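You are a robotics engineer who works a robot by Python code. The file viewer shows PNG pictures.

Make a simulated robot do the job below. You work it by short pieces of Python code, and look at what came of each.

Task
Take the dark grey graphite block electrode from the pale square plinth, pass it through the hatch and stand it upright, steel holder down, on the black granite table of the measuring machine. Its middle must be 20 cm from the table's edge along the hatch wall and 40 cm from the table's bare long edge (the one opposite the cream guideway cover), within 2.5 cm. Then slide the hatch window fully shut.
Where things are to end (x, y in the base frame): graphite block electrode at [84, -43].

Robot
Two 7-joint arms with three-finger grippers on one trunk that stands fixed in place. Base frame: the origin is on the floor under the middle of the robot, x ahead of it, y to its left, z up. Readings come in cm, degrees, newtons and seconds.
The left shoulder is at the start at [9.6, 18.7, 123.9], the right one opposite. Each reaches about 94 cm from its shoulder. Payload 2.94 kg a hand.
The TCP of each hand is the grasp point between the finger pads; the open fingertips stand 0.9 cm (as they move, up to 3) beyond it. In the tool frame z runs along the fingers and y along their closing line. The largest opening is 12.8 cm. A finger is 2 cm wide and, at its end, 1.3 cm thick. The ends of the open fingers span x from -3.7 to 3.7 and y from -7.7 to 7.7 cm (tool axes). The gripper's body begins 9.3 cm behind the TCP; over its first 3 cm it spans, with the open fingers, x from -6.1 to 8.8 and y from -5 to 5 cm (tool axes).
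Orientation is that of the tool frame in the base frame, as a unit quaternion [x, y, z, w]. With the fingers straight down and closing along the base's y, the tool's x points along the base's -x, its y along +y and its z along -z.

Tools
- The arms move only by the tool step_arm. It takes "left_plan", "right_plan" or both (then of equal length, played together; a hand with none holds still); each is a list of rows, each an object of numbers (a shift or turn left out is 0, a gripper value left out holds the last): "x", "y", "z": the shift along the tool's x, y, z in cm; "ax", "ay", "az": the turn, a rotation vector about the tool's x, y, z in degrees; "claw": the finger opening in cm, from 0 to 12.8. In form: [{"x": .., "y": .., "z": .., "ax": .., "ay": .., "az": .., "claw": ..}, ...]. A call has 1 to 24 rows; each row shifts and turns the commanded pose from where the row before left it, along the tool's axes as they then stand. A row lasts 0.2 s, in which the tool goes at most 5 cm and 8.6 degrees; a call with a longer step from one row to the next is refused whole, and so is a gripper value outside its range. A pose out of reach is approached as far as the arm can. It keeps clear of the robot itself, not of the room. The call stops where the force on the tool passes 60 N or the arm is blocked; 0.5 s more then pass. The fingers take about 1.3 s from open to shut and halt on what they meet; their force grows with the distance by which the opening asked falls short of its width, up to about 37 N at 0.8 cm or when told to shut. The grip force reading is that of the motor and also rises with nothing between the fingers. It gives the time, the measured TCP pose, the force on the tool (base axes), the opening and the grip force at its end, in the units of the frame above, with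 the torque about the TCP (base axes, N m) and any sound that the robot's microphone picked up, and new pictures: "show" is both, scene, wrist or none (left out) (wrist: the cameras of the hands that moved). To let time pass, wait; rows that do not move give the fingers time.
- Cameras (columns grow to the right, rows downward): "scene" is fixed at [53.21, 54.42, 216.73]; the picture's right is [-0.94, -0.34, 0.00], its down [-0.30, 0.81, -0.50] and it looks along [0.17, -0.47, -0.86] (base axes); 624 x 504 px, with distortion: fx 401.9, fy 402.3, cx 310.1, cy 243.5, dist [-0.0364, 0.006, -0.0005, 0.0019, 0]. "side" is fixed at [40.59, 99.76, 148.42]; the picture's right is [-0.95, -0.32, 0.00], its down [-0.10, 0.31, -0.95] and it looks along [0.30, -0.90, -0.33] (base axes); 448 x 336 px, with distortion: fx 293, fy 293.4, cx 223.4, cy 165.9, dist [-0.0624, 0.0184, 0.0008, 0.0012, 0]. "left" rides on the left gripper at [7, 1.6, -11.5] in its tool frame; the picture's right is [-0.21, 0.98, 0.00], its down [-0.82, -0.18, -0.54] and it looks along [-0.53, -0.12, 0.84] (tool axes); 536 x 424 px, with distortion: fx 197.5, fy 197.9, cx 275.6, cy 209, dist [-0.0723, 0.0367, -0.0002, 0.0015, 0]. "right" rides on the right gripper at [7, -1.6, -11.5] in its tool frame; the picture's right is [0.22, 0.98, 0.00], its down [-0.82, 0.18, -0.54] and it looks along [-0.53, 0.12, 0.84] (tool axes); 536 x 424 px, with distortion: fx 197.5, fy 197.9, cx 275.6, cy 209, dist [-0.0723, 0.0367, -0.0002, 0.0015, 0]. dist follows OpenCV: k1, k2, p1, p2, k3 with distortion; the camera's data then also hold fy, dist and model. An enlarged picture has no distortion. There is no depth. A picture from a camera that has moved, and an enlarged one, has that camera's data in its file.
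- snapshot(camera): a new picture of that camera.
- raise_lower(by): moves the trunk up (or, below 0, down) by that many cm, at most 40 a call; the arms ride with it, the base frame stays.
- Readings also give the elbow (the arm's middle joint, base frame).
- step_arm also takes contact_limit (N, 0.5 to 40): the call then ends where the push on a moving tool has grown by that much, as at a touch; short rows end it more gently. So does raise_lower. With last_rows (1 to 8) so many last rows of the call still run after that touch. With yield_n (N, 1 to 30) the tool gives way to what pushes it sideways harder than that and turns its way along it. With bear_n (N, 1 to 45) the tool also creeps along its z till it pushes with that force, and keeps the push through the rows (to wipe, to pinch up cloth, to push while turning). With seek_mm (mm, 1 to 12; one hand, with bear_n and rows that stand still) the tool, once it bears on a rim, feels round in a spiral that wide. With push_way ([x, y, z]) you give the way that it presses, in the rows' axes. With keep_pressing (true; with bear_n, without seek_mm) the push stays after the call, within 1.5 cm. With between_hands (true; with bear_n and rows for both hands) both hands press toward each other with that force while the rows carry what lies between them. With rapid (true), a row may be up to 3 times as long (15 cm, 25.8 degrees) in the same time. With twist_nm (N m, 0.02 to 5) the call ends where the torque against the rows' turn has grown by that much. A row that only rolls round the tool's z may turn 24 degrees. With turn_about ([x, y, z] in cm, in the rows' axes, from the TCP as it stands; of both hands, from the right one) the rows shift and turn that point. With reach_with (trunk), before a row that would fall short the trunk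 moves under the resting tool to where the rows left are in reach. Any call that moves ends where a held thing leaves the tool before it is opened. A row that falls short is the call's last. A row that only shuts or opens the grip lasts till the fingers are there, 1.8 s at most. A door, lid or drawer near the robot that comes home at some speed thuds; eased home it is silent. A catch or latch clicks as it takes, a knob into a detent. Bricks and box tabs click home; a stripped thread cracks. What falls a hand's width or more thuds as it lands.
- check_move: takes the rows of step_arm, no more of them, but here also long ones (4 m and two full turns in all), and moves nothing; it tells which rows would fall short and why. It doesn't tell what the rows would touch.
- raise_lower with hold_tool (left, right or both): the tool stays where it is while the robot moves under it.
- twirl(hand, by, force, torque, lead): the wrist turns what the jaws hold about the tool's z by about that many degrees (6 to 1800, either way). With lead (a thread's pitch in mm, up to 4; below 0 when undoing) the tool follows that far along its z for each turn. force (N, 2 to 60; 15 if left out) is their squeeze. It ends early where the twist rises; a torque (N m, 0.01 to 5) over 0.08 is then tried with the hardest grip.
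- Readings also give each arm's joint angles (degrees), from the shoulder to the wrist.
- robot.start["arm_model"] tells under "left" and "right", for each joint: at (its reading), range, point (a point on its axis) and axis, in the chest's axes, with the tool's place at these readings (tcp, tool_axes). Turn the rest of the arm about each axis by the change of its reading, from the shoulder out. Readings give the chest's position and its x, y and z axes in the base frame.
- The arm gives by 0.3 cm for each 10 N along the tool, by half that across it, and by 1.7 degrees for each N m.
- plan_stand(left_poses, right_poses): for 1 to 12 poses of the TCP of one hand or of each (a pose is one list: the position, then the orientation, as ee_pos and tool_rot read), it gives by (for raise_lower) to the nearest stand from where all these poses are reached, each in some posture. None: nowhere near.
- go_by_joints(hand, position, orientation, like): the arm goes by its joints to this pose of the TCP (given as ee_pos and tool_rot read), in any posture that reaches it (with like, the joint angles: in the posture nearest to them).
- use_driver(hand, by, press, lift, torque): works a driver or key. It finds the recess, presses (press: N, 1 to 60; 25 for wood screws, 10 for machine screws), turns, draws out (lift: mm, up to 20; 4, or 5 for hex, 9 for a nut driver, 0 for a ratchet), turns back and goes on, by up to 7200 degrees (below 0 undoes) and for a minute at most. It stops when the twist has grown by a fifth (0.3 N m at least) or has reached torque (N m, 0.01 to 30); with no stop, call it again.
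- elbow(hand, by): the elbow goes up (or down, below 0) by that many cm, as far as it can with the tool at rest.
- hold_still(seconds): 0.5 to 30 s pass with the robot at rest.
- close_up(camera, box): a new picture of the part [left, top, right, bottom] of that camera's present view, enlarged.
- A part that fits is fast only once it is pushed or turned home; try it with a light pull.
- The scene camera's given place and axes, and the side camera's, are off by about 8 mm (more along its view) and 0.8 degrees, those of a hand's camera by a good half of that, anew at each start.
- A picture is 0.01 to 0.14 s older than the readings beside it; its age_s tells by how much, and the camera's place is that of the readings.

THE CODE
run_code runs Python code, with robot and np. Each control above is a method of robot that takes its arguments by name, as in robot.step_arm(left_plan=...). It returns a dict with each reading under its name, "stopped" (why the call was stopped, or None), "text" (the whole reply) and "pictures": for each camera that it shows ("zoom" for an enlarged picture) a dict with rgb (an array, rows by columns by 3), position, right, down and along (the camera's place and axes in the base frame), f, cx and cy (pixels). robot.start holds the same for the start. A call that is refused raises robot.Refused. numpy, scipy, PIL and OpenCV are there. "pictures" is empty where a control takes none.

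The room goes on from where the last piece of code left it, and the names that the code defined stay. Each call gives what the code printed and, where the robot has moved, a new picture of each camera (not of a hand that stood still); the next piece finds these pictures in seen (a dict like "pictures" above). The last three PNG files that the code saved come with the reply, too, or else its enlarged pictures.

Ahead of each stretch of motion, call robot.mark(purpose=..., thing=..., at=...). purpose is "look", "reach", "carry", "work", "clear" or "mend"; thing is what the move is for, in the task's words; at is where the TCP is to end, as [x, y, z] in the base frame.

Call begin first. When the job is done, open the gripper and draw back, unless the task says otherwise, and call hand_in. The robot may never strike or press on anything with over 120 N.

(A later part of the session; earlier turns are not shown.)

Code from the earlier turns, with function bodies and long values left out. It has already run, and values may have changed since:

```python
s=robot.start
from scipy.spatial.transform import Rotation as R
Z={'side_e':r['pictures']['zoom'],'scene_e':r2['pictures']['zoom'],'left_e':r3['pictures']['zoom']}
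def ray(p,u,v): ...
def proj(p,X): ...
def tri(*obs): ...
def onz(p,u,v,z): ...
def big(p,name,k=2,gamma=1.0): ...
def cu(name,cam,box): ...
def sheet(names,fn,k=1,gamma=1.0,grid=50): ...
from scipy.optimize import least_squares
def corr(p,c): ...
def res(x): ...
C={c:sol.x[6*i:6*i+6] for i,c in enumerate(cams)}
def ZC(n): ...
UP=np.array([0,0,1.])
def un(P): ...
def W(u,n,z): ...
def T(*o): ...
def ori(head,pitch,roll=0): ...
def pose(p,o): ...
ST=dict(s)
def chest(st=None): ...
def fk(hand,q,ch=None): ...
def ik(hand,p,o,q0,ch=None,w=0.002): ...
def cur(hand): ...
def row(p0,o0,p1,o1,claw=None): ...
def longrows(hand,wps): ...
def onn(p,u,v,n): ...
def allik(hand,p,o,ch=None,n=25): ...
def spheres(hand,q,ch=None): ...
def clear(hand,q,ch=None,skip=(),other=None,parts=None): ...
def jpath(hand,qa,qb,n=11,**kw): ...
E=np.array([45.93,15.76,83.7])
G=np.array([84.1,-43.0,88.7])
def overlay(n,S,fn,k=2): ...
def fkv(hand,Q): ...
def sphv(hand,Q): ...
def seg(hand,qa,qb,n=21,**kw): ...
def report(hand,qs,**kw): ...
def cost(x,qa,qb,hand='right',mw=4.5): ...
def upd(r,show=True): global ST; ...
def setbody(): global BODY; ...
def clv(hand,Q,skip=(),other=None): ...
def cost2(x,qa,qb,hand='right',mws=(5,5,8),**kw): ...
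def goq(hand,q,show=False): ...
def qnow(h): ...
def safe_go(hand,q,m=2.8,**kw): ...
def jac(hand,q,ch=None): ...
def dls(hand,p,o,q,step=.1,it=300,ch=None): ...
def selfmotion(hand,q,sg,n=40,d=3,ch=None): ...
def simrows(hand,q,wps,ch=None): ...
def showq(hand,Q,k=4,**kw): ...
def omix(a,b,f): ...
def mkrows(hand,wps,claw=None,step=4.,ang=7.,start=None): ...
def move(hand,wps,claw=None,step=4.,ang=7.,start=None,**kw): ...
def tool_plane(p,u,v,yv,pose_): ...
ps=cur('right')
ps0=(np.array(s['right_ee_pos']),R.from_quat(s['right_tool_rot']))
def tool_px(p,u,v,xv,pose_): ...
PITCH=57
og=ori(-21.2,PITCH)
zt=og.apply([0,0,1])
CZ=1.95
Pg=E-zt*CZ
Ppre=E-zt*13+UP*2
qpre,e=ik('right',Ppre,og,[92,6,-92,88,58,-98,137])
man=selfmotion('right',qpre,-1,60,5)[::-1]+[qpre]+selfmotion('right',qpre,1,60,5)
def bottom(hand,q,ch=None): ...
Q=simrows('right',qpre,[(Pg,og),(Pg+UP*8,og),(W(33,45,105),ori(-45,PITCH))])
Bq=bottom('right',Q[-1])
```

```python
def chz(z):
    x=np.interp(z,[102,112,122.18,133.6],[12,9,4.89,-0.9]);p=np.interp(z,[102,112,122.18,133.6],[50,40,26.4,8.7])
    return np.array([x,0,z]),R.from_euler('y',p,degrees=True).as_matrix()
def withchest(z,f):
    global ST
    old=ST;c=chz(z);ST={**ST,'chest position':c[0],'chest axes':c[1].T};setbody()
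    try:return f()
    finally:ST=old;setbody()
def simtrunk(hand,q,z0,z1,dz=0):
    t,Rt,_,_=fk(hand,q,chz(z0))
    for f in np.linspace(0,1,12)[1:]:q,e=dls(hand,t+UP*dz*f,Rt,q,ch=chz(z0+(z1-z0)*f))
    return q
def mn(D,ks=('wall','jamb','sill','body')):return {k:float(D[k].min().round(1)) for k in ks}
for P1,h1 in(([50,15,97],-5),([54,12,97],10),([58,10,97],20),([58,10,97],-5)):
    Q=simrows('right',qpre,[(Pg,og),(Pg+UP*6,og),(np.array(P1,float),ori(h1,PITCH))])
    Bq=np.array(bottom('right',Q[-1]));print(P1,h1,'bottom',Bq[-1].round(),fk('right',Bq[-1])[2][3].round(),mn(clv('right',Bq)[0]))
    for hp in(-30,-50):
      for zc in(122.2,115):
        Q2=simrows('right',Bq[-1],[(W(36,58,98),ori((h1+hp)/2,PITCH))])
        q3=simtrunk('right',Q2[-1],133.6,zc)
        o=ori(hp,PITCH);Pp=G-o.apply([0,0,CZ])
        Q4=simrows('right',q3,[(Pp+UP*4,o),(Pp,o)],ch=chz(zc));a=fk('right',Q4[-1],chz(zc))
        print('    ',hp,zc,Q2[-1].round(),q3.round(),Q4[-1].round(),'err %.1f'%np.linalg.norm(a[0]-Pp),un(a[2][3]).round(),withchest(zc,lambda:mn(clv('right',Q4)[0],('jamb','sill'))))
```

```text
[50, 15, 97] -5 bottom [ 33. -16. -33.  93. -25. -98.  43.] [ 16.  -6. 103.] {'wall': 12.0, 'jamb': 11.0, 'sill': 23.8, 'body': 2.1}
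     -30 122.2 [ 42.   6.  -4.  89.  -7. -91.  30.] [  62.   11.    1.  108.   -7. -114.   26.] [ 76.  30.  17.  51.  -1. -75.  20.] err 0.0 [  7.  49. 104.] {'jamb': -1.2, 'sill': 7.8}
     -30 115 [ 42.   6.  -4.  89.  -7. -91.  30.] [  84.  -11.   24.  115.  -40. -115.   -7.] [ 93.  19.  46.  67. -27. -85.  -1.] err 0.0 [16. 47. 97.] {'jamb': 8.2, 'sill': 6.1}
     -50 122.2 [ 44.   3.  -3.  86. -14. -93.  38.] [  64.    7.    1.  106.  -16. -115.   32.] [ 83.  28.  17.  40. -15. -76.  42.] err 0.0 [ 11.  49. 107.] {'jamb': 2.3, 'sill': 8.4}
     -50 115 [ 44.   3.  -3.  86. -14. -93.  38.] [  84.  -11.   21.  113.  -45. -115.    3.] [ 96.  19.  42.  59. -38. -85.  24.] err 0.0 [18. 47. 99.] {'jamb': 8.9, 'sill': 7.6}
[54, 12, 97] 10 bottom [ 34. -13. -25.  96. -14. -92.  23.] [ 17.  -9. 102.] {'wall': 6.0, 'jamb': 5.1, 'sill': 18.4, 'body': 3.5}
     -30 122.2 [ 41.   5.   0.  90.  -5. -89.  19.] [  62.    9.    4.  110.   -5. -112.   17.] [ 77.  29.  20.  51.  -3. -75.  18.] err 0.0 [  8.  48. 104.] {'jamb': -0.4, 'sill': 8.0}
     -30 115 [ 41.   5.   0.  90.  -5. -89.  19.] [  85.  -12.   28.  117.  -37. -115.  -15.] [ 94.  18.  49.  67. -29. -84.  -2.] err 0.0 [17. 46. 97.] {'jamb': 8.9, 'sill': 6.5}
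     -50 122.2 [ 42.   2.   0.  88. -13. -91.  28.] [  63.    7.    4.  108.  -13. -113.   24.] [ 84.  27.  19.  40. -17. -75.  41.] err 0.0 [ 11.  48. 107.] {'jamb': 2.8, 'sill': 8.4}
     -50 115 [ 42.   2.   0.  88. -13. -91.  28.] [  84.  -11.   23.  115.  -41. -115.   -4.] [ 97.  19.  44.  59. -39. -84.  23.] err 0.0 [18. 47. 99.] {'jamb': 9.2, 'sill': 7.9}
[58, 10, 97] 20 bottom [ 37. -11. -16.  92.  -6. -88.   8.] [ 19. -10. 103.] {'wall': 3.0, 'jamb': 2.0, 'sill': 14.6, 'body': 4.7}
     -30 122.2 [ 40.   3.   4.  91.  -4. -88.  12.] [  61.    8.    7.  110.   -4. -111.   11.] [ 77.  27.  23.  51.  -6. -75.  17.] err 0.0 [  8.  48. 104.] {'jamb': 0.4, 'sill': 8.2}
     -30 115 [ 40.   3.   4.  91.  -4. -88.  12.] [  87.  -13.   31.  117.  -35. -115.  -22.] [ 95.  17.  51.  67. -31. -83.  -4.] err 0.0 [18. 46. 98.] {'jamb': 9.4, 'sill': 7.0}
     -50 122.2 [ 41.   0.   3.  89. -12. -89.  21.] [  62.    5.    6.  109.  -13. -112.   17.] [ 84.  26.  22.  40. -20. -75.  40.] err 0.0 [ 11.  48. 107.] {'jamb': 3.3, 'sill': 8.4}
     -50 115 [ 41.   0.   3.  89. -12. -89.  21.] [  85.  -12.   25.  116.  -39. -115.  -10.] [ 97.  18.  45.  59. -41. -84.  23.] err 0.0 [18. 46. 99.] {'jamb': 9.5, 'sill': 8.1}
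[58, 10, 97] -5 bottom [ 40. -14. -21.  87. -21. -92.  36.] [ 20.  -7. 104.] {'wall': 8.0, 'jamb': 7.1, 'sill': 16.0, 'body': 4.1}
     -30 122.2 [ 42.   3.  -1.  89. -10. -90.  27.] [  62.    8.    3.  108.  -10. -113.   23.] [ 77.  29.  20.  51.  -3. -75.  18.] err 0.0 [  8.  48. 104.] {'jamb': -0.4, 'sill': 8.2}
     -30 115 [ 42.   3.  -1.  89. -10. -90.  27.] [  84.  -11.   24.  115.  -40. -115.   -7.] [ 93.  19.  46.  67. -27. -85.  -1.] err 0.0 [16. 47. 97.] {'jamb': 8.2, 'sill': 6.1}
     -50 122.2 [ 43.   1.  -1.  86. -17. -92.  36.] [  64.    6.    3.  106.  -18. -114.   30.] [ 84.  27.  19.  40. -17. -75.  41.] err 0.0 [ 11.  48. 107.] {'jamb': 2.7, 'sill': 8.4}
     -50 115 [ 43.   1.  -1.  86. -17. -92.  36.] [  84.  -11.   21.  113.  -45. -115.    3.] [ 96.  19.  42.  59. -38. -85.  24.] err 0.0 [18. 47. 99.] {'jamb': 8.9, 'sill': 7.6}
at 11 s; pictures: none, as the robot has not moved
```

```python
qlift=simrows('right',qpre,[(Pg,og),(Pg+UP*13,og)])[-1];print(qlift.round())
for Pm,hm in((W(40,58,100),-45),(W(41,55,100),-55)):
    om=ori(hm,PITCH);qm,e=ik('right',Pm,om,[70,-10,50,60,-45,-85,10]);print('mid',Pm.round(),qm.round(),e)
    manm=selfmotion('right',qm,-1,70,5)[::-1]+[qm]+selfmotion('right',qm,1,40,5)
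    for q in manm[::7]:
        D,dev,sink,plen,rot,t,Rt=seg('right',qlift,q,skip=('elec',));tilt=np.degrees(np.arccos(np.clip((Rt@(Rt[0].T@UP))[:,2],-1,1))).max()
        o=ori(-35,PITCH);Pp=G-o.apply([0,0,CZ]);q3=simtrunk('right',q,133.6,122.2)
        Q4=simrows('right',q3,[(Pp+UP*4,o),(Pp,o)],ch=chz(122.2))
        print('  ->',q.round(),'dev %.0f sink %.0f len %.0f tilt %.0f'%(dev,sink,plen,tilt),{k:float(v.min().round(1)) for k,v in D.items() if v.min()<8},'|',q3.round(),Q4[-1].round(),withchest(122.2,lambda:mn(clv('right',Q4)[0],('jamb','body'))))
```

```text
[ 94.   9. -93.  94.  55. -93. 131.]
mid [ 69. -13. 100.] [ 62. -22.  36.  70. -56. -81.  39.] 0.0007229471670776857
  -> [ 116.   20. -144.   70.  103.  -45.  114.] dev 6 sink 5 len 41 tilt 11 {'sill': 7.7, 'sash': 5.3} | [ 151.   34. -146.   92.  101.  -50.  119.] [ 118.   53. -136.   50.  107.  -35.   61.] {'jamb': -3.5, 'body': 3.9}
  -> [ 106.   29. -123.   70.   83.  -59.  115.] dev 3 sink 3 len 39 tilt 6 {'wall': 7.8, 'jamb': 6.9, 'sash': 4.6, 'handle': 7.5} | [ 137.   47. -120.   92.   83.  -70.  119.] [ 112.   57. -118.   50.   92.  -42.   63.] {'jamb': -6.1, 'body': 9.7}
  -> [  94.   34. -100.   71.   66.  -73.  111.] dev 3 sink 1 len 38 tilt 2 {'wall': 3.1, 'jamb': 2.3, 'sash': 3.7, 'handle': 6.0} | [118.  51. -93.  93.  68. -88. 115.] [102.  59. -93.  50.  75. -51.  62.] {'jamb': -8.3, 'body': 14.9}
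  -> [ 81.  34. -76.  71.  49. -85. 103.] dev 4 sink 0 len 39 tilt 2 {'wall': 1.3, 'jamb': 0.4, 'sash': 2.9, 'handle': 4.7} | [ 101.   49.  -66.   93.   53. -103.  106.] [ 91.  57. -65.  50.  58. -60.  57.] {'jamb': -8.1, 'body': 19.1}
  -> [ 69.  28. -54.  70.  30. -94.  92.] dev 7 sink 0 len 41 tilt 5 {'wall': 2.7, 'jamb': 1.7, 'sash': 1.9, 'handle': 3.4} | [  87.   39.  -44.   92.   34. -114.   93.] [ 82.  52. -40.  50.  41. -67.  50.] {'jamb': -8.3, 'body': 20.1}
  -> [ 61.  19. -33.  70.  10. -99.  79.] dev 11 sink 0 len 46 tilt 10 {'wall': 7.0, 'jamb': 6.0, 'sash': 0.5, 'handle': 1.0} | [  86.   39.  -42.   92.   33. -115.   92.] [ 82.  51. -38.  50.  40. -68.  49.] {'jamb': -8.3, 'body': 20.0}
  -> [ 56.   7. -13.  70. -11. -99.  65.] dev 17 sink 0 len 57 tilt 16 {'sash': 0.2, 'handle': -1.3} | [  74.   -1.    5.   91.  -33. -115.   43.] [ 78.  27.  23.  49. -10. -75.  22.] {'jamb': 1.2, 'body': 13.8}
  -> [ 55.  -7.   7.  70. -32. -93.  51.] dev 25 sink 0 len 73 tilt 26 {'sash': -0.9, 'handle': -1.3, 'arm': 5.6} | [  74.   -3.    7.   91.  -35. -114.   41.] [ 79.  26.  25.  49. -12. -75.  21.] {'jamb': 1.7, 'body': 13.5}
  -> [ 60. -19.  29.  70. -51. -84.  41.] dev 35 sink 0 len 95 tilt 38 {'sash': -2.7, 'handle': -1.9, 'arm': 0.6, 'body': 7.3} | [  79.  -17.   25.   92.  -54. -102.   28.] [ 83.  19.  44.  50. -28. -72.  12.] {'jamb': 6.0, 'body': 10.6}
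mid [ 68. -10. 100.] [ 63. -22.  31.  65. -59. -87.  54.] 0.0008997850284773777
  -> [ 116.   14. -146.   65.  113.  -51.  118.] dev 7 sink 6 len 39 tilt 14 {'sill': 7.9, 'sash': 4.1, 'handle': 7.3} | [ 151.   27. -147.   87.  112.  -54.  123.] [ 118.   53. -136.   50.  107.  -35.   61.] {'jamb': -3.5, 'body': 2.5}
  -> [ 108.   23. -125.   65.   92.  -64.  122.] dev 4 sink 3 len 36 tilt 7 {'sash': 4.1, 'handle': 7.1} | [ 139.   39. -123.   88.   91.  -73.  128.] [ 113.   56. -122.   50.   95.  -40.   63.] {'jamb': -5.5, 'body': 7.9}
  -> [  97.   28. -103.   66.   72.  -77.  120.] dev 2 sink 1 len 35 tilt 3 {'wall': 7.4, 'jamb': 6.6, 'sash': 3.7, 'handle': 5.8} | [122.  45. -96.  88.  74. -91. 125.] [103.  59. -97.  50.  78. -49.  62.] {'jamb': -8.3, 'body': 13.2}
  -> [ 85.  28. -80.  66.  54. -89. 113.] dev 4 sink 0 len 36 tilt 1 {'wall': 5.2, 'jamb': 4.3, 'sash': 3.1, 'handle': 4.5} | [ 105.   43.  -71.   88.   57. -107.  118.] [ 92.  58. -70.  50.  61. -58.  58.] {'jamb': -8.3, 'body': 17.7}
  -> [ 74.  24. -58.  65.  34. -99. 104.] dev 6 sink 0 len 38 tilt 5 {'wall': 5.8, 'jamb': 4.9, 'sash': 2.1, 'handle': 3.2} | [  96.   39.  -56.   88.   45. -115.  111.] [ 87.  55. -55.  50.  51. -63.  54.] {'jamb': -8.2, 'body': 19.9}
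  -> [  65.   16.  -37.   65.   12. -104.   91.] dev 10 sink 0 len 43 tilt 9 {'sash': 1.2, 'handle': 1.4} | [  96.   39.  -56.   88.   45. -115.  111.] [ 87.  55. -55.  50.  51. -63.  54.] {'jamb': -8.2, 'body': 19.9}
  -> [  60.    5.  -18.   65.  -11. -104.   78.] dev 16 sink 0 len 52 tilt 16 {'sash': 0.3, 'handle': -1.0} | [  77.   -9.    9.   87.  -46. -115.   49.] [ 80.  24.  29.  50. -15. -74.  19.] {'jamb': 2.6, 'body': 12.3}
  -> [ 58.  -7.   2.  64. -33. -99.  65.] dev 23 sink 0 len 67 tilt 26 {'sash': -0.8, 'handle': -1.3, 'arm': 5.9} | [  77.   -9.    9.   87.  -46. -115.   49.] [ 80.  24.  29.  50. -15. -74.  19.] {'jamb': 2.6, 'body': 12.3}
  -> [ 61. -19.  24.  65. -54. -90.  56.] dev 32 sink 0 len 87 tilt 38 {'sash': -1.7, 'handle': -1.5, 'arm': 0.5, 'body': 7.5} | [  79.  -18.   20.   87.  -58. -107.   42.] [ 82.  20.  41.  50. -25. -72.  14.] {'jamb': 5.2, 'body': 10.4}
at 11 s; pictures: none, as the robot has not moved
```

```python
def swivel(q,ch=None):
    p=fk('right',q,ch)[2];a=p[5]-p[1];a/=np.linalg.norm(a);e=p[3]-p[1];e-=a*(e@a);dn=-UP-a*(-UP@a);dn/=np.linalg.norm(dn);lf=np.cross(UP,a);lf/=np.linalg.norm(lf)
    return round(float(np.degrees(np.arctan2(e@lf,e@dn))))
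KS=('jamb','sill','sash','handle','body')
for P1,h1 in(([56,13,96],0),([58,12,96],15)):
    Q=simrows('right',qpre,[(Pg,og),(Pg+UP*6,og),(np.array(P1,float),ori(h1,PITCH))])
    Bq=np.array(bottom('right',Q[-1]));print(P1,h1,'bottom',Bq[-1].round(),mn(clv('right',Bq)[0]))
    for Pm,hm in((W(36,68,97),-40),(W(34,66,97),-25)):
      Q2=simrows('right',Bq[-1],[(Pm,ori(hm,PITCH))]);print('  mid',un(Pm),hm,Q2[-1].round(),swivel(Q2[-1]),mn(clv('right',Q2)[0],KS))
      for zc in(118,113):
        q3=simtrunk('right',Q2[-1],133.6,zc)
        for hp in(-45,-60):
          o=ori(hp,PITCH);Pp=G-o.apply([0,0,CZ])
          Q4=simrows('right',q3,[(Pp+UP*4,o),(Pp,o)],ch=chz(zc));a=fk('right',Q4[-1],chz(zc))
          print('      ',zc,hp,q3.round(),swivel(q3,chz(zc)),Q4[-1].round(),swivel(Q4[-1],chz(zc)),'err %.1f'%np.linalg.norm(a[0]-Pp),withchest(zc,lambda:mn(clv('right',Q4)[0],('jamb','sill'))))
```

```text
[56, 13, 96] 0 bottom [ 38. -15. -24.  87. -20. -90.  34.] {'wall': 9.5, 'jamb': 8.6, 'sill': 17.9, 'body': 3.5}
  mid [36. 68. 97.] -40 [ 55.   6.   5.  62. -18. -84.  46.] -6 {'jamb': 11.4, 'sill': 8.0, 'sash': 4.6, 'handle': 8.2, 'body': 3.5}
       118 -45 [  78.   14.    8.   92.  -18. -114.   36.] -7 [ 85.  29.  19.  55. -12. -85.  33.] -7 err 0.0 {'jamb': 1.7, 'sill': 6.0}
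       118 -60 [  78.   14.    8.   92.  -18. -114.   36.] -7 [ 91.  29.  17.  44. -20. -85.  49.] -5 err 0.0 {'jamb': 4.2, 'sill': 6.5}
       113 -45 [  91.    5.   21.   97.  -37. -115.   19.] 11 [ 95.  24.  35.  65. -27. -90.  20.] 12 err 0.0 {'jamb': 6.9, 'sill': 3.9}
       113 -60 [  91.    5.   21.   97.  -37. -115.   19.] 11 [ 99.  24.  34.  56. -36. -91.  37.] 13 err 0.0 {'jamb': 7.8, 'sill': 5.2}
  mid [34. 66. 97.] -25 [ 47.   8.   4.  77.  -9. -85.  30.] -8 {'jamb': 9.2, 'sill': 8.0, 'sash': 6.6, 'handle': 10.0, 'body': 3.5}
       118 -45 [  73.   17.    9.  104.   -8. -115.   25.] -9 [ 84.  30.  18.  55. -11. -85.  33.] -7 err 0.0 {'jamb': 1.6, 'sill': 4.6}
       118 -60 [  73.   17.    9.  104.   -8. -115.   25.] -9 [ 91.  29.  17.  44. -20. -85.  50.] -6 err 0.0 {'jamb': 3.9, 'sill': 5.0}
       113 -45 [  90.   -0.   28.  108.  -35. -115.   -1.] 19 [ 98.  20.  41.  65. -34. -88.  17.] 21 err 0.0 {'jamb': 8.7, 'sill': 4.9}
       113 -60 [  90.   -0.   28.  108.  -35. -115.   -1.] 19 [101.  21.  40.  56. -43. -88.  34.] 21 err 0.0 {'jamb': 9.1, 'sill': 6.2}
[58, 12, 96] 15 bottom [ 38. -13. -19.  88. -10. -86.  16.] {'wall': 5.8, 'jamb': 4.9, 'sill': 15.3, 'body': 4.3}
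  mid [36. 68. 97.] -40 [ 55.   4.   9.  62. -22. -83.  44.] -2 {'jamb': 12.5, 'sill': 8.0, 'sash': 4.3, 'handle': 8.3, 'body': 4.3}
       118 -45 [  79.   12.   11.   93.  -22. -113.   33.] -3 [ 85.  28.  22.  55. -15. -84.  31.] -3 err 0.0 {'jamb': 2.6, 'sill': 6.5}
       118 -60 [  79.   12.   11.   93.  -22. -113.   33.] -3 [ 91.  27.  21.  44. -24. -85.  48.] -1 err 0.0 {'jamb': 4.8, 'sill': 7.1}
       113 -45 [  91.    5.   21.   97.  -37. -115.   19.] 11 [ 95.  24.  35.  65. -27. -90.  20.] 12 err 0.0 {'jamb': 6.9, 'sill': 3.9}
       113 -60 [  91.    5.   21.   97.  -37. -115.   19.] 11 [ 99.  24.  34.  56. -36. -91.  37.] 13 err 0.0 {'jamb': 7.8, 'sill': 5.2}
  mid [34. 66. 97.] -25 [ 47.   6.   7.  77. -12. -84.  28.] -3 {'jamb': 10.1, 'sill': 8.0, 'sash': 6.5, 'handle': 10.1, 'body': 4.3}
       118 -45 [  73.   14.   11.  104.  -12. -114.   21.] -5 [ 85.  28.  21.  55. -14. -84.  32.] -3 err 0.0 {'jamb': 2.5, 'sill': 5.2}
       118 -60 [  73.   14.   11.  104.  -12. -114.   21.] -5 [ 91.  28.  20.  44. -23. -85.  48.] -2 err 0.0 {'jamb': 4.7, 'sill': 5.6}
       113 -45 [  90.   -0.   28.  108.  -35. -115.   -1.] 19 [ 98.  20.  41.  65. -34. -88.  17.] 21 err 0.0 {'jamb': 8.7, 'sill': 4.9}
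       113 -60 [  90.   -0.   28.  108.  -35. -115.   -1.] 19 [101.  21.  40.  56. -43. -88.  34.] 21 err 0.0 {'jamb': 9.1, 'sill': 6.2}
at 11 s; pictures: none, as the robot has not moved
```

```python
robot.mark(purpose='reach',thing='graphite block electrode',at=[float(v) for v in Pg.round(1)])
ok=safe_go('right',qpre,3.0)
print(qnow('right'))
cu('ri_p','right',[170,90,400,290]);cu('si_p','side',[255,205,345,295])
uv=proj(corr(robot.snapshot(camera='left')['pictures']['left'],C['le']),E-zt*5)[0];print(uv)
cu('le_p','left',[int(uv[0]-45),max(0,int(uv[1]-36)),int(uv[0]+45),int(uv[1]+36)]);cu('sc_p','scene',[340,325,430,400])
sheet(['ri_p'],'a.png',2,.7,25);sheet(['si_p'],'b.png',3,.7,25);sheet(['le_p'],'c.png',2,.7,25)
```

```text
[ 92.   3. -94.  95.  54. -97. 137.] [39.3 18.3 96.6] dev 5.6 sink 1.0 len 29 rot 130 tilt 80 {'elec': (4.6, 32), 'body': (5.6, 0)}
t 14.1 stopped None err [-2.3  0.4  2.   0.4 -2.3 -2.2 -1.4] pos [39.44, 18.4, 96.63] F [-0.8, 0.4, 0.5] chest [-0.98, 0.03, 133.53] elbow [ 20.38  32.06 125.9 ]
[ 89.5   3.1 -91.7  95.3  51.6 -99.  135.3]
[280.22891015  64.20641453]
at 14 s; pictures: scene, right, side, a.png, b.png, c.png
```

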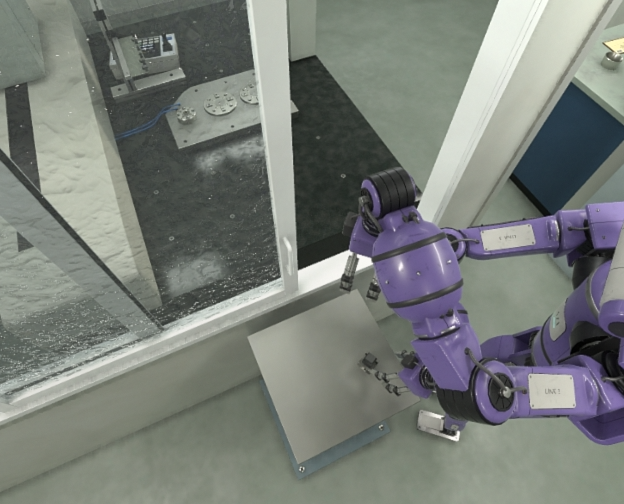

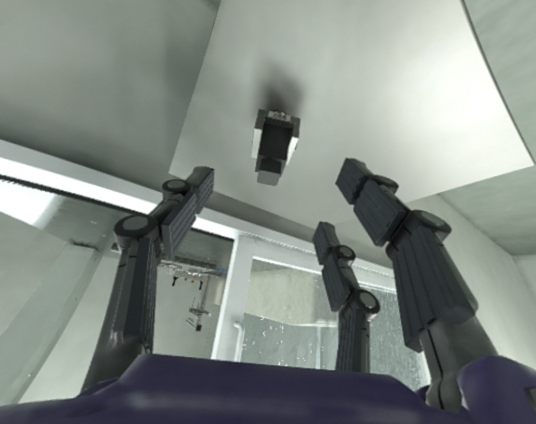

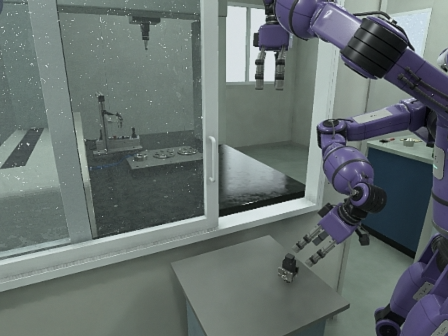

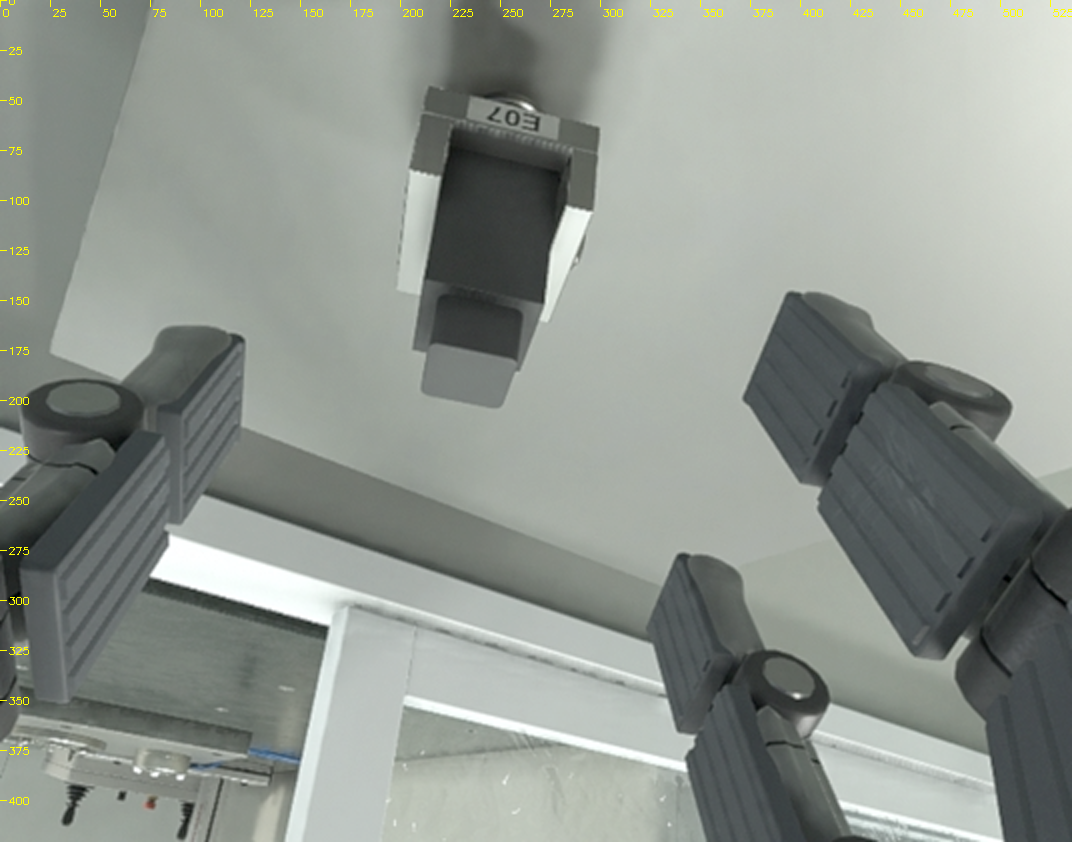

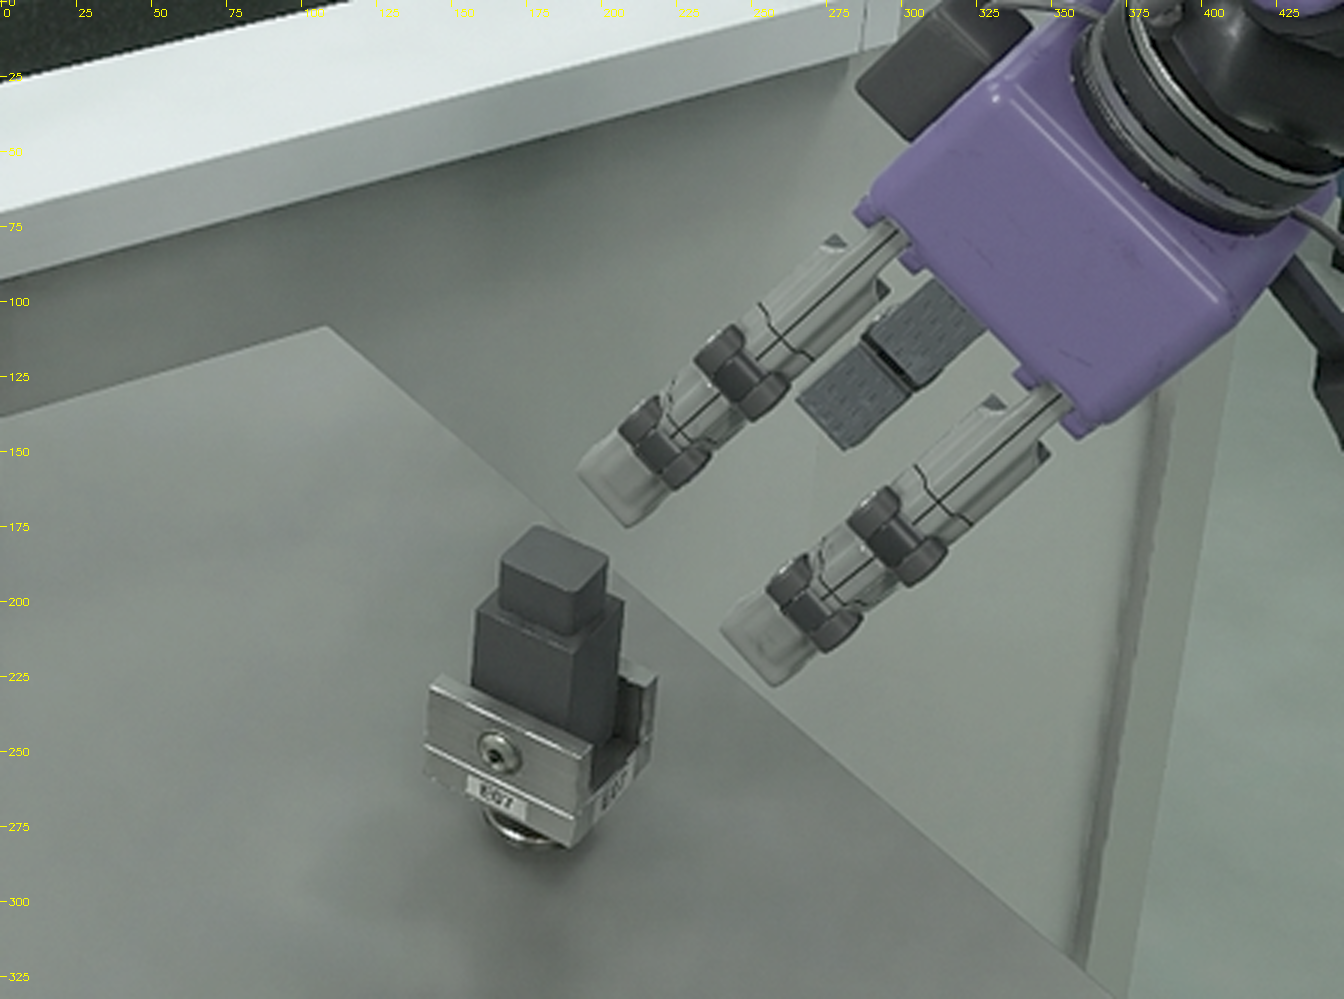

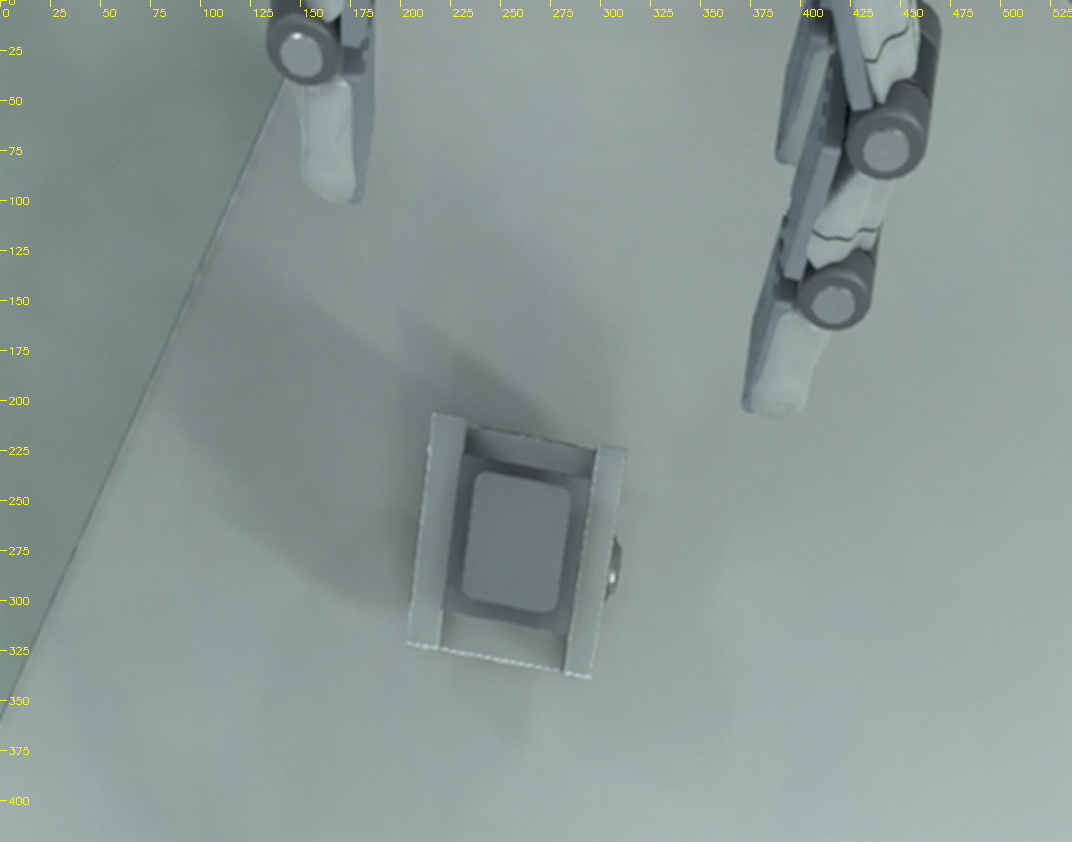

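```python
ps=cur('right')
def intool(P):return ps[1].inv().apply(np.array(P)-ps[0]).round(2)
for nm,o in (('thumb tip far corner (-1,-4.25,2.4)',(('si_p',265,134),('le_p',180,101))),('thumb tip near corner (1,-4.25,2.4)',(('si_p',281,150),('le_p',186,62))),('far finger tip (-3.7,4.25,2.4)',(('si_p',192,155),('le_p',387,208))),
  ('far knuckle (-3.7,5.5,-1)',(('si_p',214,138),('le_p',417,151))),('far knuckle2 (-3.7,5.6,-4.6)',(('si_p',239,115),('le_p',442,74)))):
    P,e=T(*o);print(nm,intool(P),e)
cs=[T(('si_p',194,252),('le_p',313,224)),T(('si_p',143,228),('le_p',295,339)),T(('si_p',219,225),('le_p',216,206))]
print(cs,(cs[1][0]+cs[2][0])/2)
# PnP from the hand camera
a=np.array([np.cos(np.radians(-21.2)),np.sin(np.radians(-21.2)),0]);b=np.cross(UP,a)
mp=[(-2.5,-2.5,-1.65),(-2.5,2.5,-1.65),(-2.5,-2.5,1.65),(-2.5,2.5,1.65),(2.5,-2.5,1.65),(2.5,2.5,1.65),(-1.62,-1.62,4.38),(-1.62,1.62,4.38)]
ip=[(214.5,43),(299.5,63.5),(205,84),(296.5,105),(198.5,145),(274.5,161),(213,140),(272.5,152)]
def rs(x):
    a=np.array([np.cos(np.radians(x[3])),np.sin(np.radians(x[3])),0]);b=np.cross(UP,a)
    return (proj(Z['ri_p'],[x[:3]+m[0]*a+m[1]*b+m[2]*UP for m in mp])-ip).ravel()
r=least_squares(rs,[*E,-21]);print(r.x.round(2),r.fun.round(1))
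print(ps[0],np.degrees((og.inv()*ps[1]).as_rotvec()))
print(proj(Z['ri_p'],[ps[0]+ps[1].apply(v) for v in[(1,-4.25,2.4),(-1,-4.25,2.4),(3.7,4.25,2.4),(1.65,4.25,2.4),(-1.65,4.25,2.4),(-3.7,4.25,2.4)]]).round())
```

```text
thumb tip far corner (-1,-4.25,2.4) [-0.7  -4.48  2.18] [0.11, 0.11]
thumb tip near corner (1,-4.25,2.4) [ 1.1  -4.49  2.2 ] [0.02, 0.02]
far finger tip (-3.7,4.25,2.4) [-3.59  4.86  2.09] [0.15, 0.15]
far knuckle (-3.7,5.5,-1) [-3.5   5.35 -1.17] [0.03, 0.03]
far knuckle2 (-3.7,5.6,-4.6) [-3.51  5.43 -4.71] [0.04, 0.04]
[(array([44.32, 18.92, 85.32]), [0.13, 0.13]), (array([49.08, 17.06, 85.29]), [0.16, 0.16]), (array([42.53, 14.19, 85.16]), [0.15, 0.15])] [45.805 15.625 85.225]
[ 45.37  15.54  84.21 -21.25] [ 0.2 -0.6  0.5 -0.5  0.3  1.  -0.3  0.7  0.5 -0.3  0.  -0.4 -0.8 -0.4
 -0.3  0.4]
[39.44 18.4  96.63] [-0.11427944  0.06443137  0.09518187]
[[143. 166.]
 [140. 214.]
 [394. 144.]
 [372. 196.]
 [342. 266.]
 [327. 303.]]
at 14 s; pictures: none, as the robot has not moved
```

```python
def corr_tool(p,c,pose_):
    Rq=pose_[1];return corr(p,np.concatenate([Rq.apply(c[:3]),Rq.apply(c[3:6])]))
c_prior=np.concatenate([ps0[1].inv().apply(C['ri'][:3]),ps0[1].inv().apply(C['ri'][3:])]);print(c_prior.round(2))
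fo=[(122,168),(120,214),(392,147),(371,198),(338,278),(323,313),(88,206),(88,262),(425,186),(400,240),(355,330),(339,364)]
def rs2(x):
    h=x[6];z0=x[7];z1=x[8]
    fp=[(1,-h,z0),(-1,-h,z0),(3.68,h,z0),(1.68,h,z0),(-1.68,h,z0),(-3.68,h,z0),(1,-h,z1),(-1,-h,z1),(3.68,h,z1),(1.68,h,z1),(-1.68,h,z1),(-3.68,h,z1)]
    e=(proj(corr_tool(Z['ri_p'],x,ps),[ps[0]+ps[1].apply(v) for v in fp])-fo).ravel()/2
    return np.concatenate([e,(x[:3]-c_prior[:3])/.4,(x[3:6]-c_prior[3:])/.25,[(h-4.35)/.15,(z0-2.35)/.15,(z0-z1-2.85)/.15]])
r=least_squares(rs2,[*c_prior,4.3,2.4,-.5]);print(r.x.round(2),r.fun.round(1));CR=r.x[:6]
def rs(x):
    a=np.array([np.cos(np.radians(x[3])),np.sin(np.radians(x[3])),0]);b=np.cross(UP,a)
    return (proj(corr_tool(Z['ri_p'],CR,ps),[x[:3]+m[0]*a+m[1]*b+m[2]*UP for m in mp])-ip).ravel()
r=least_squares(rs,[*E,-21]);print(r.x.round(2))
```

```text
[ 0.1   0.17  0.39 -0.21  0.57 -0.01]
[-0.2   0.43  0.53 -0.05  0.57 -0.18  4.46  2.33 -0.73] [-1.1 -0.6 -1.5  1.7  0.3  0.1 -0.3  1.2  0.7 -1.8  0.5 -0.8  1.2 -0.2
  0.8  0.7  0.8 -1.7 -1.6  2.1  0.8 -1.8 -0.9  1.1 -0.8  0.7  0.3  0.6
  0.  -0.7  0.7 -0.1  1.4]
[ 45.79  15.89  83.73 -21.06]
at 14 s; pictures: none, as the robot has not moved
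```

```python
E=np.array([45.95,15.83,83.7]);Pg=E-zt*CZ
robot.mark(purpose='reach',thing='graphite block electrode',at=[float(v) for v in Pg.round(1)])
r=move('right',[(Pg-zt*6,og),(Pg-zt*3,og),(Pg-zt*1,og),(Pg,og)],claw=7.5,step=3.5)
print(Pg)
cu('si_p','side',[260,235,325,290]);cu('le_p','left',[245,45,315,100]);cu('ri_p','right',[170,110,400,310])
sheet(['ri_p'],'a.png',2,.7,25);sheet(['si_p'],'b.png',3,.7,25);sheet(['le_p'],'c.png',2,.7,25)
```

```text
t 15.4 rows 5 stopped None pos [44.96, 16.27, 85.42] q [81.2, 2.3, -100.2, 79.7, 43.9, -84.7, 129.4] F [-0.2, -0.5, 0.0] T [0.04, -0.01, 0.01] w 7.52 0.0 elbow [ 18.49  31.76 120.23] chest [-1.02, 0.04, 133.54]
{"right joints allow a turn about the tool's z of": [100.0, -60.0]}
[44.95982913 16.21406197 85.33540761]
at 15 s; pictures: scene, right, side, a.png, b.png, c.png
```

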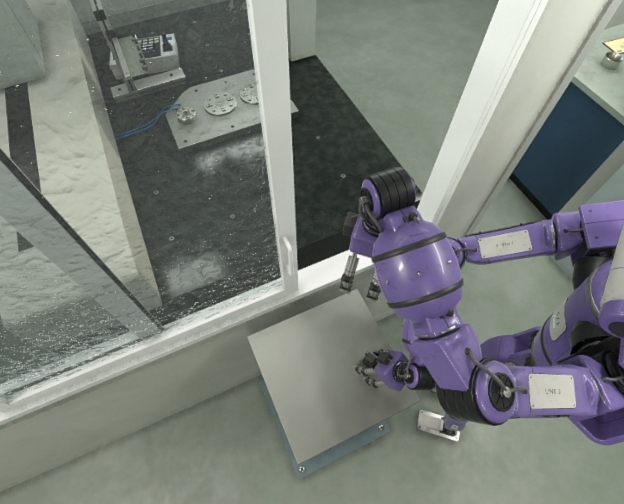

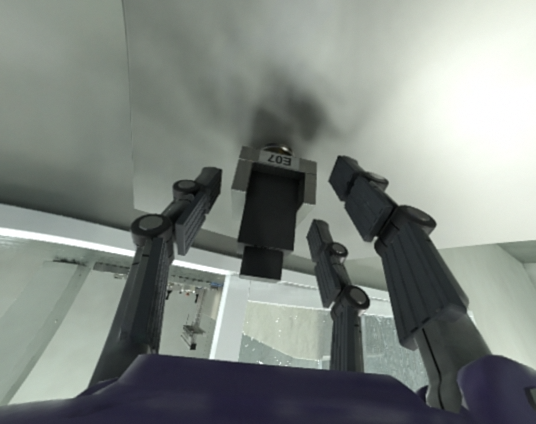

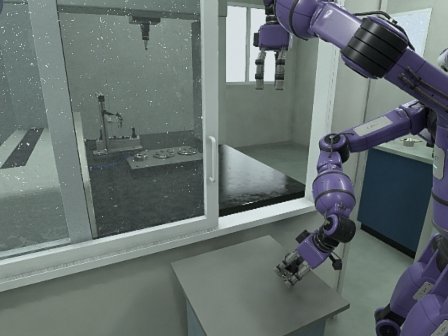

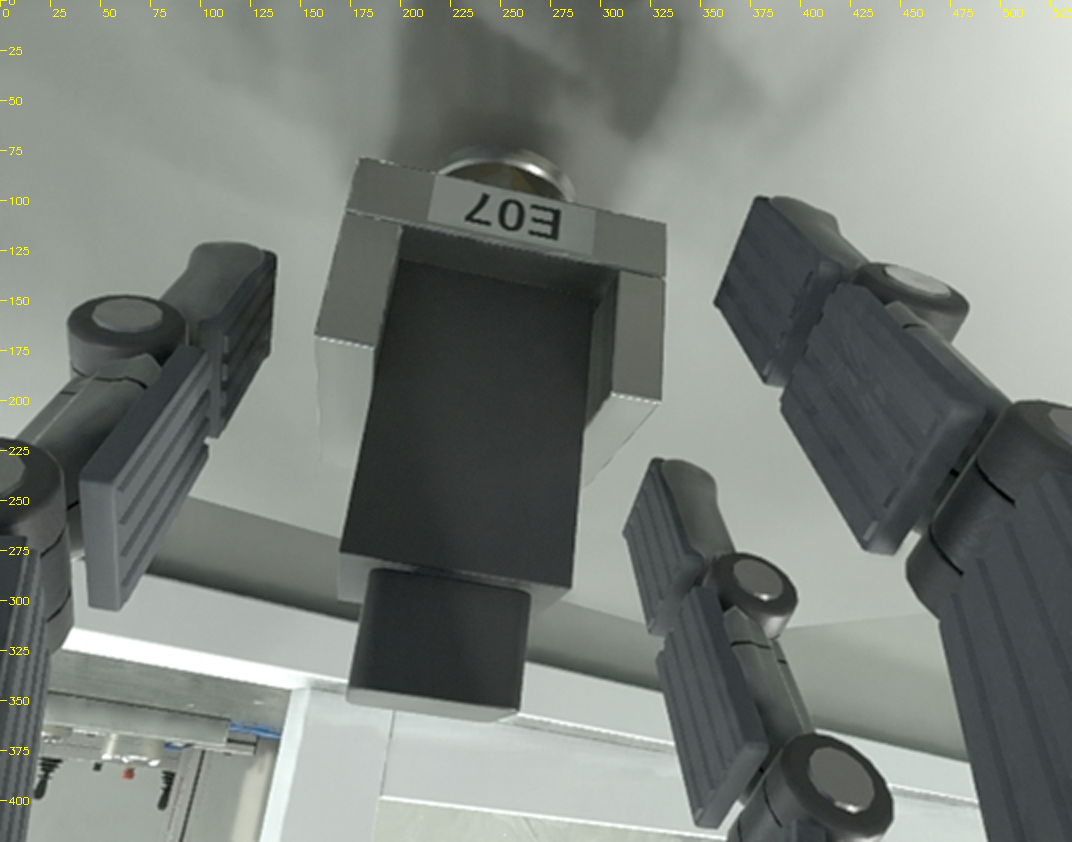

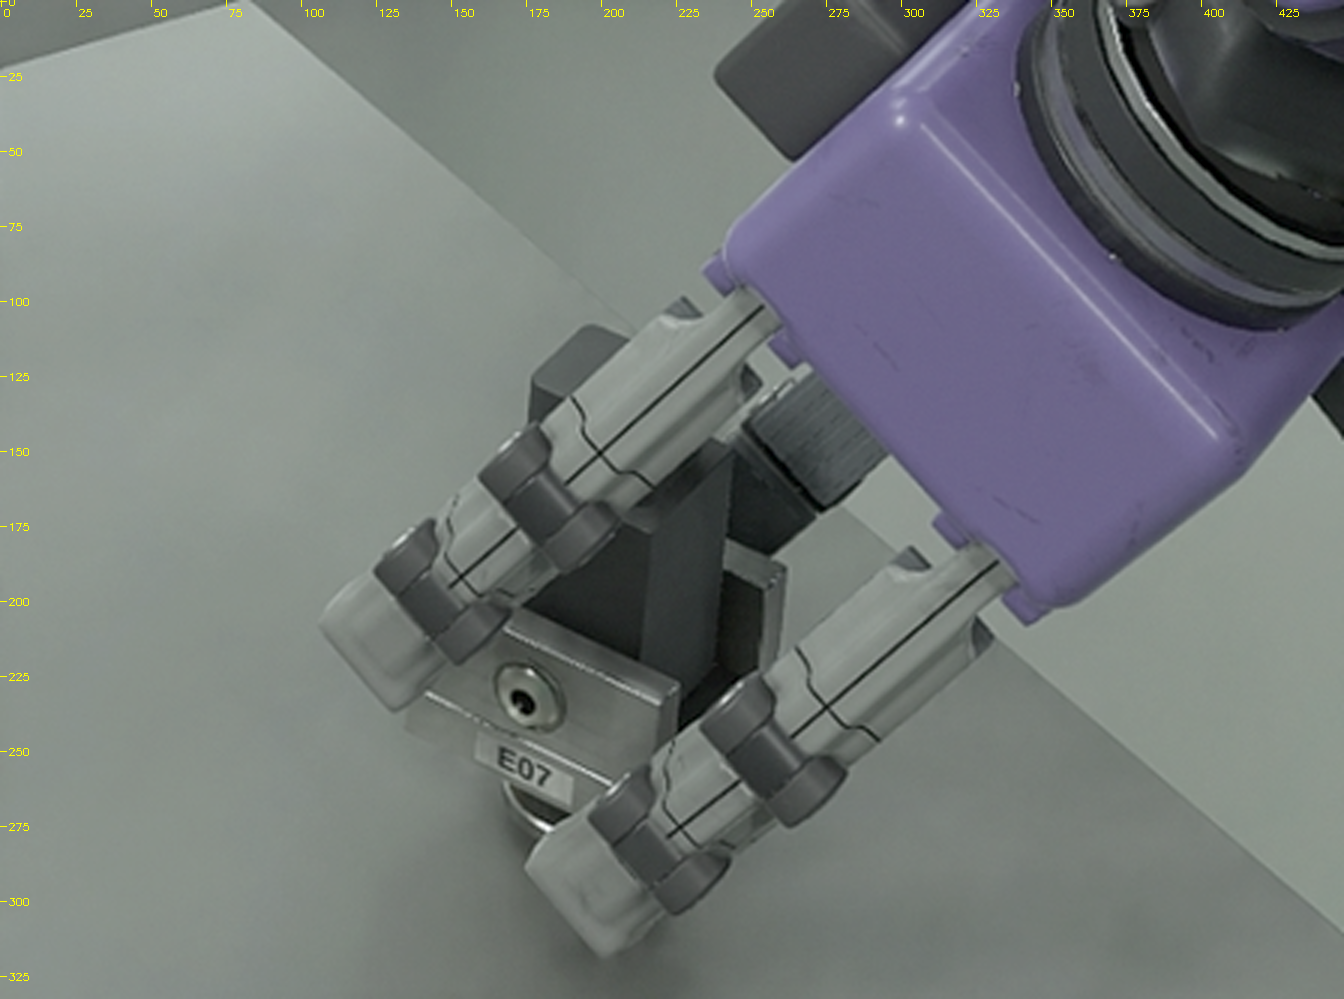

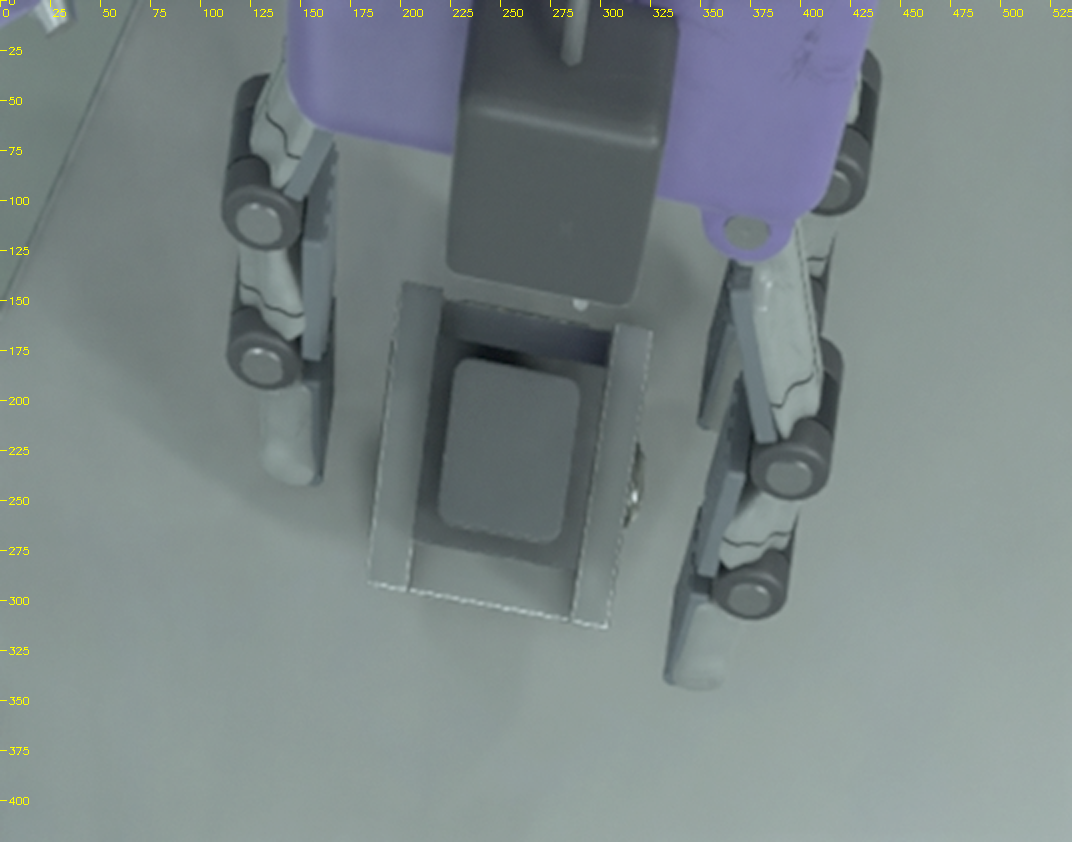

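```python
def grip(hand,ws,**kw):
    r=upd(robot.step_arm(**{hand+'_plan':[{'claw':float(w)} for w in ws]},**kw),False)
    print('t',r['t'],r['stopped'],'pos',r[hand+'_ee_pos'],'F',r[hand+'_contact_force'],'T',r[hand+'_ft_torque'],'w',r[hand+'_width'],r[hand+'_finger_force'],{k:r[k] for k in r if k not in s});return r
ps=cur('right')
ip=[(179.5,78.5),(333,111.5),(157,167),(330.5,200.5),(170,275.5),(286,294)]
mp=[(-2.5,-2.5,-1.65),(-2.5,2.5,-1.65),(-2.5,-2.5,1.65),(-2.5,2.5,1.65),(-1.62,-1.62,4.38),(-1.62,1.62,4.38)]
r=least_squares(rs,[*E,-21]);print(r.x.round(2),intool(r.x[:3]),r.fun.round(1))
r=grip('right',[5.8,3.5,3.5])
Z['ri_before']=Z['ri_p']
cu('si_p','side',[260,235,325,290]);cu('le_p','left',[245,45,315,100]);cu('ri_p','right',[170,110,400,310])
sheet(['ri_p'],'a.png',2,.7,25);sheet(['si_p'],'b.png',3,.7,25);sheet(['le_p'],'c.png',2,.7,25)
```

```text
[ 45.82  15.87  83.8  -20.63] [ 0.08 -0.06  1.87] [ 0.8 -0.7 -0.1 -1.   0.8  0.8 -0.8 -0.2 -0.2  0.4 -0.6  0.5]
t 16.7 None pos [44.8, 16.13, 85.38] F [0.4, 0.2, 1.3] T [-0.02, -0.03, 0.02] w 5.11 37.1 {'left_mean force': [0.04, 0.16, -0.04], 'right_mean force': [0.04, 0.32, 0.16], "right joints allow a turn about the tool's z of": [100.0, -60.0]}
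at 17 s; pictures: scene, right, side, a.png, b.png, c.png
```

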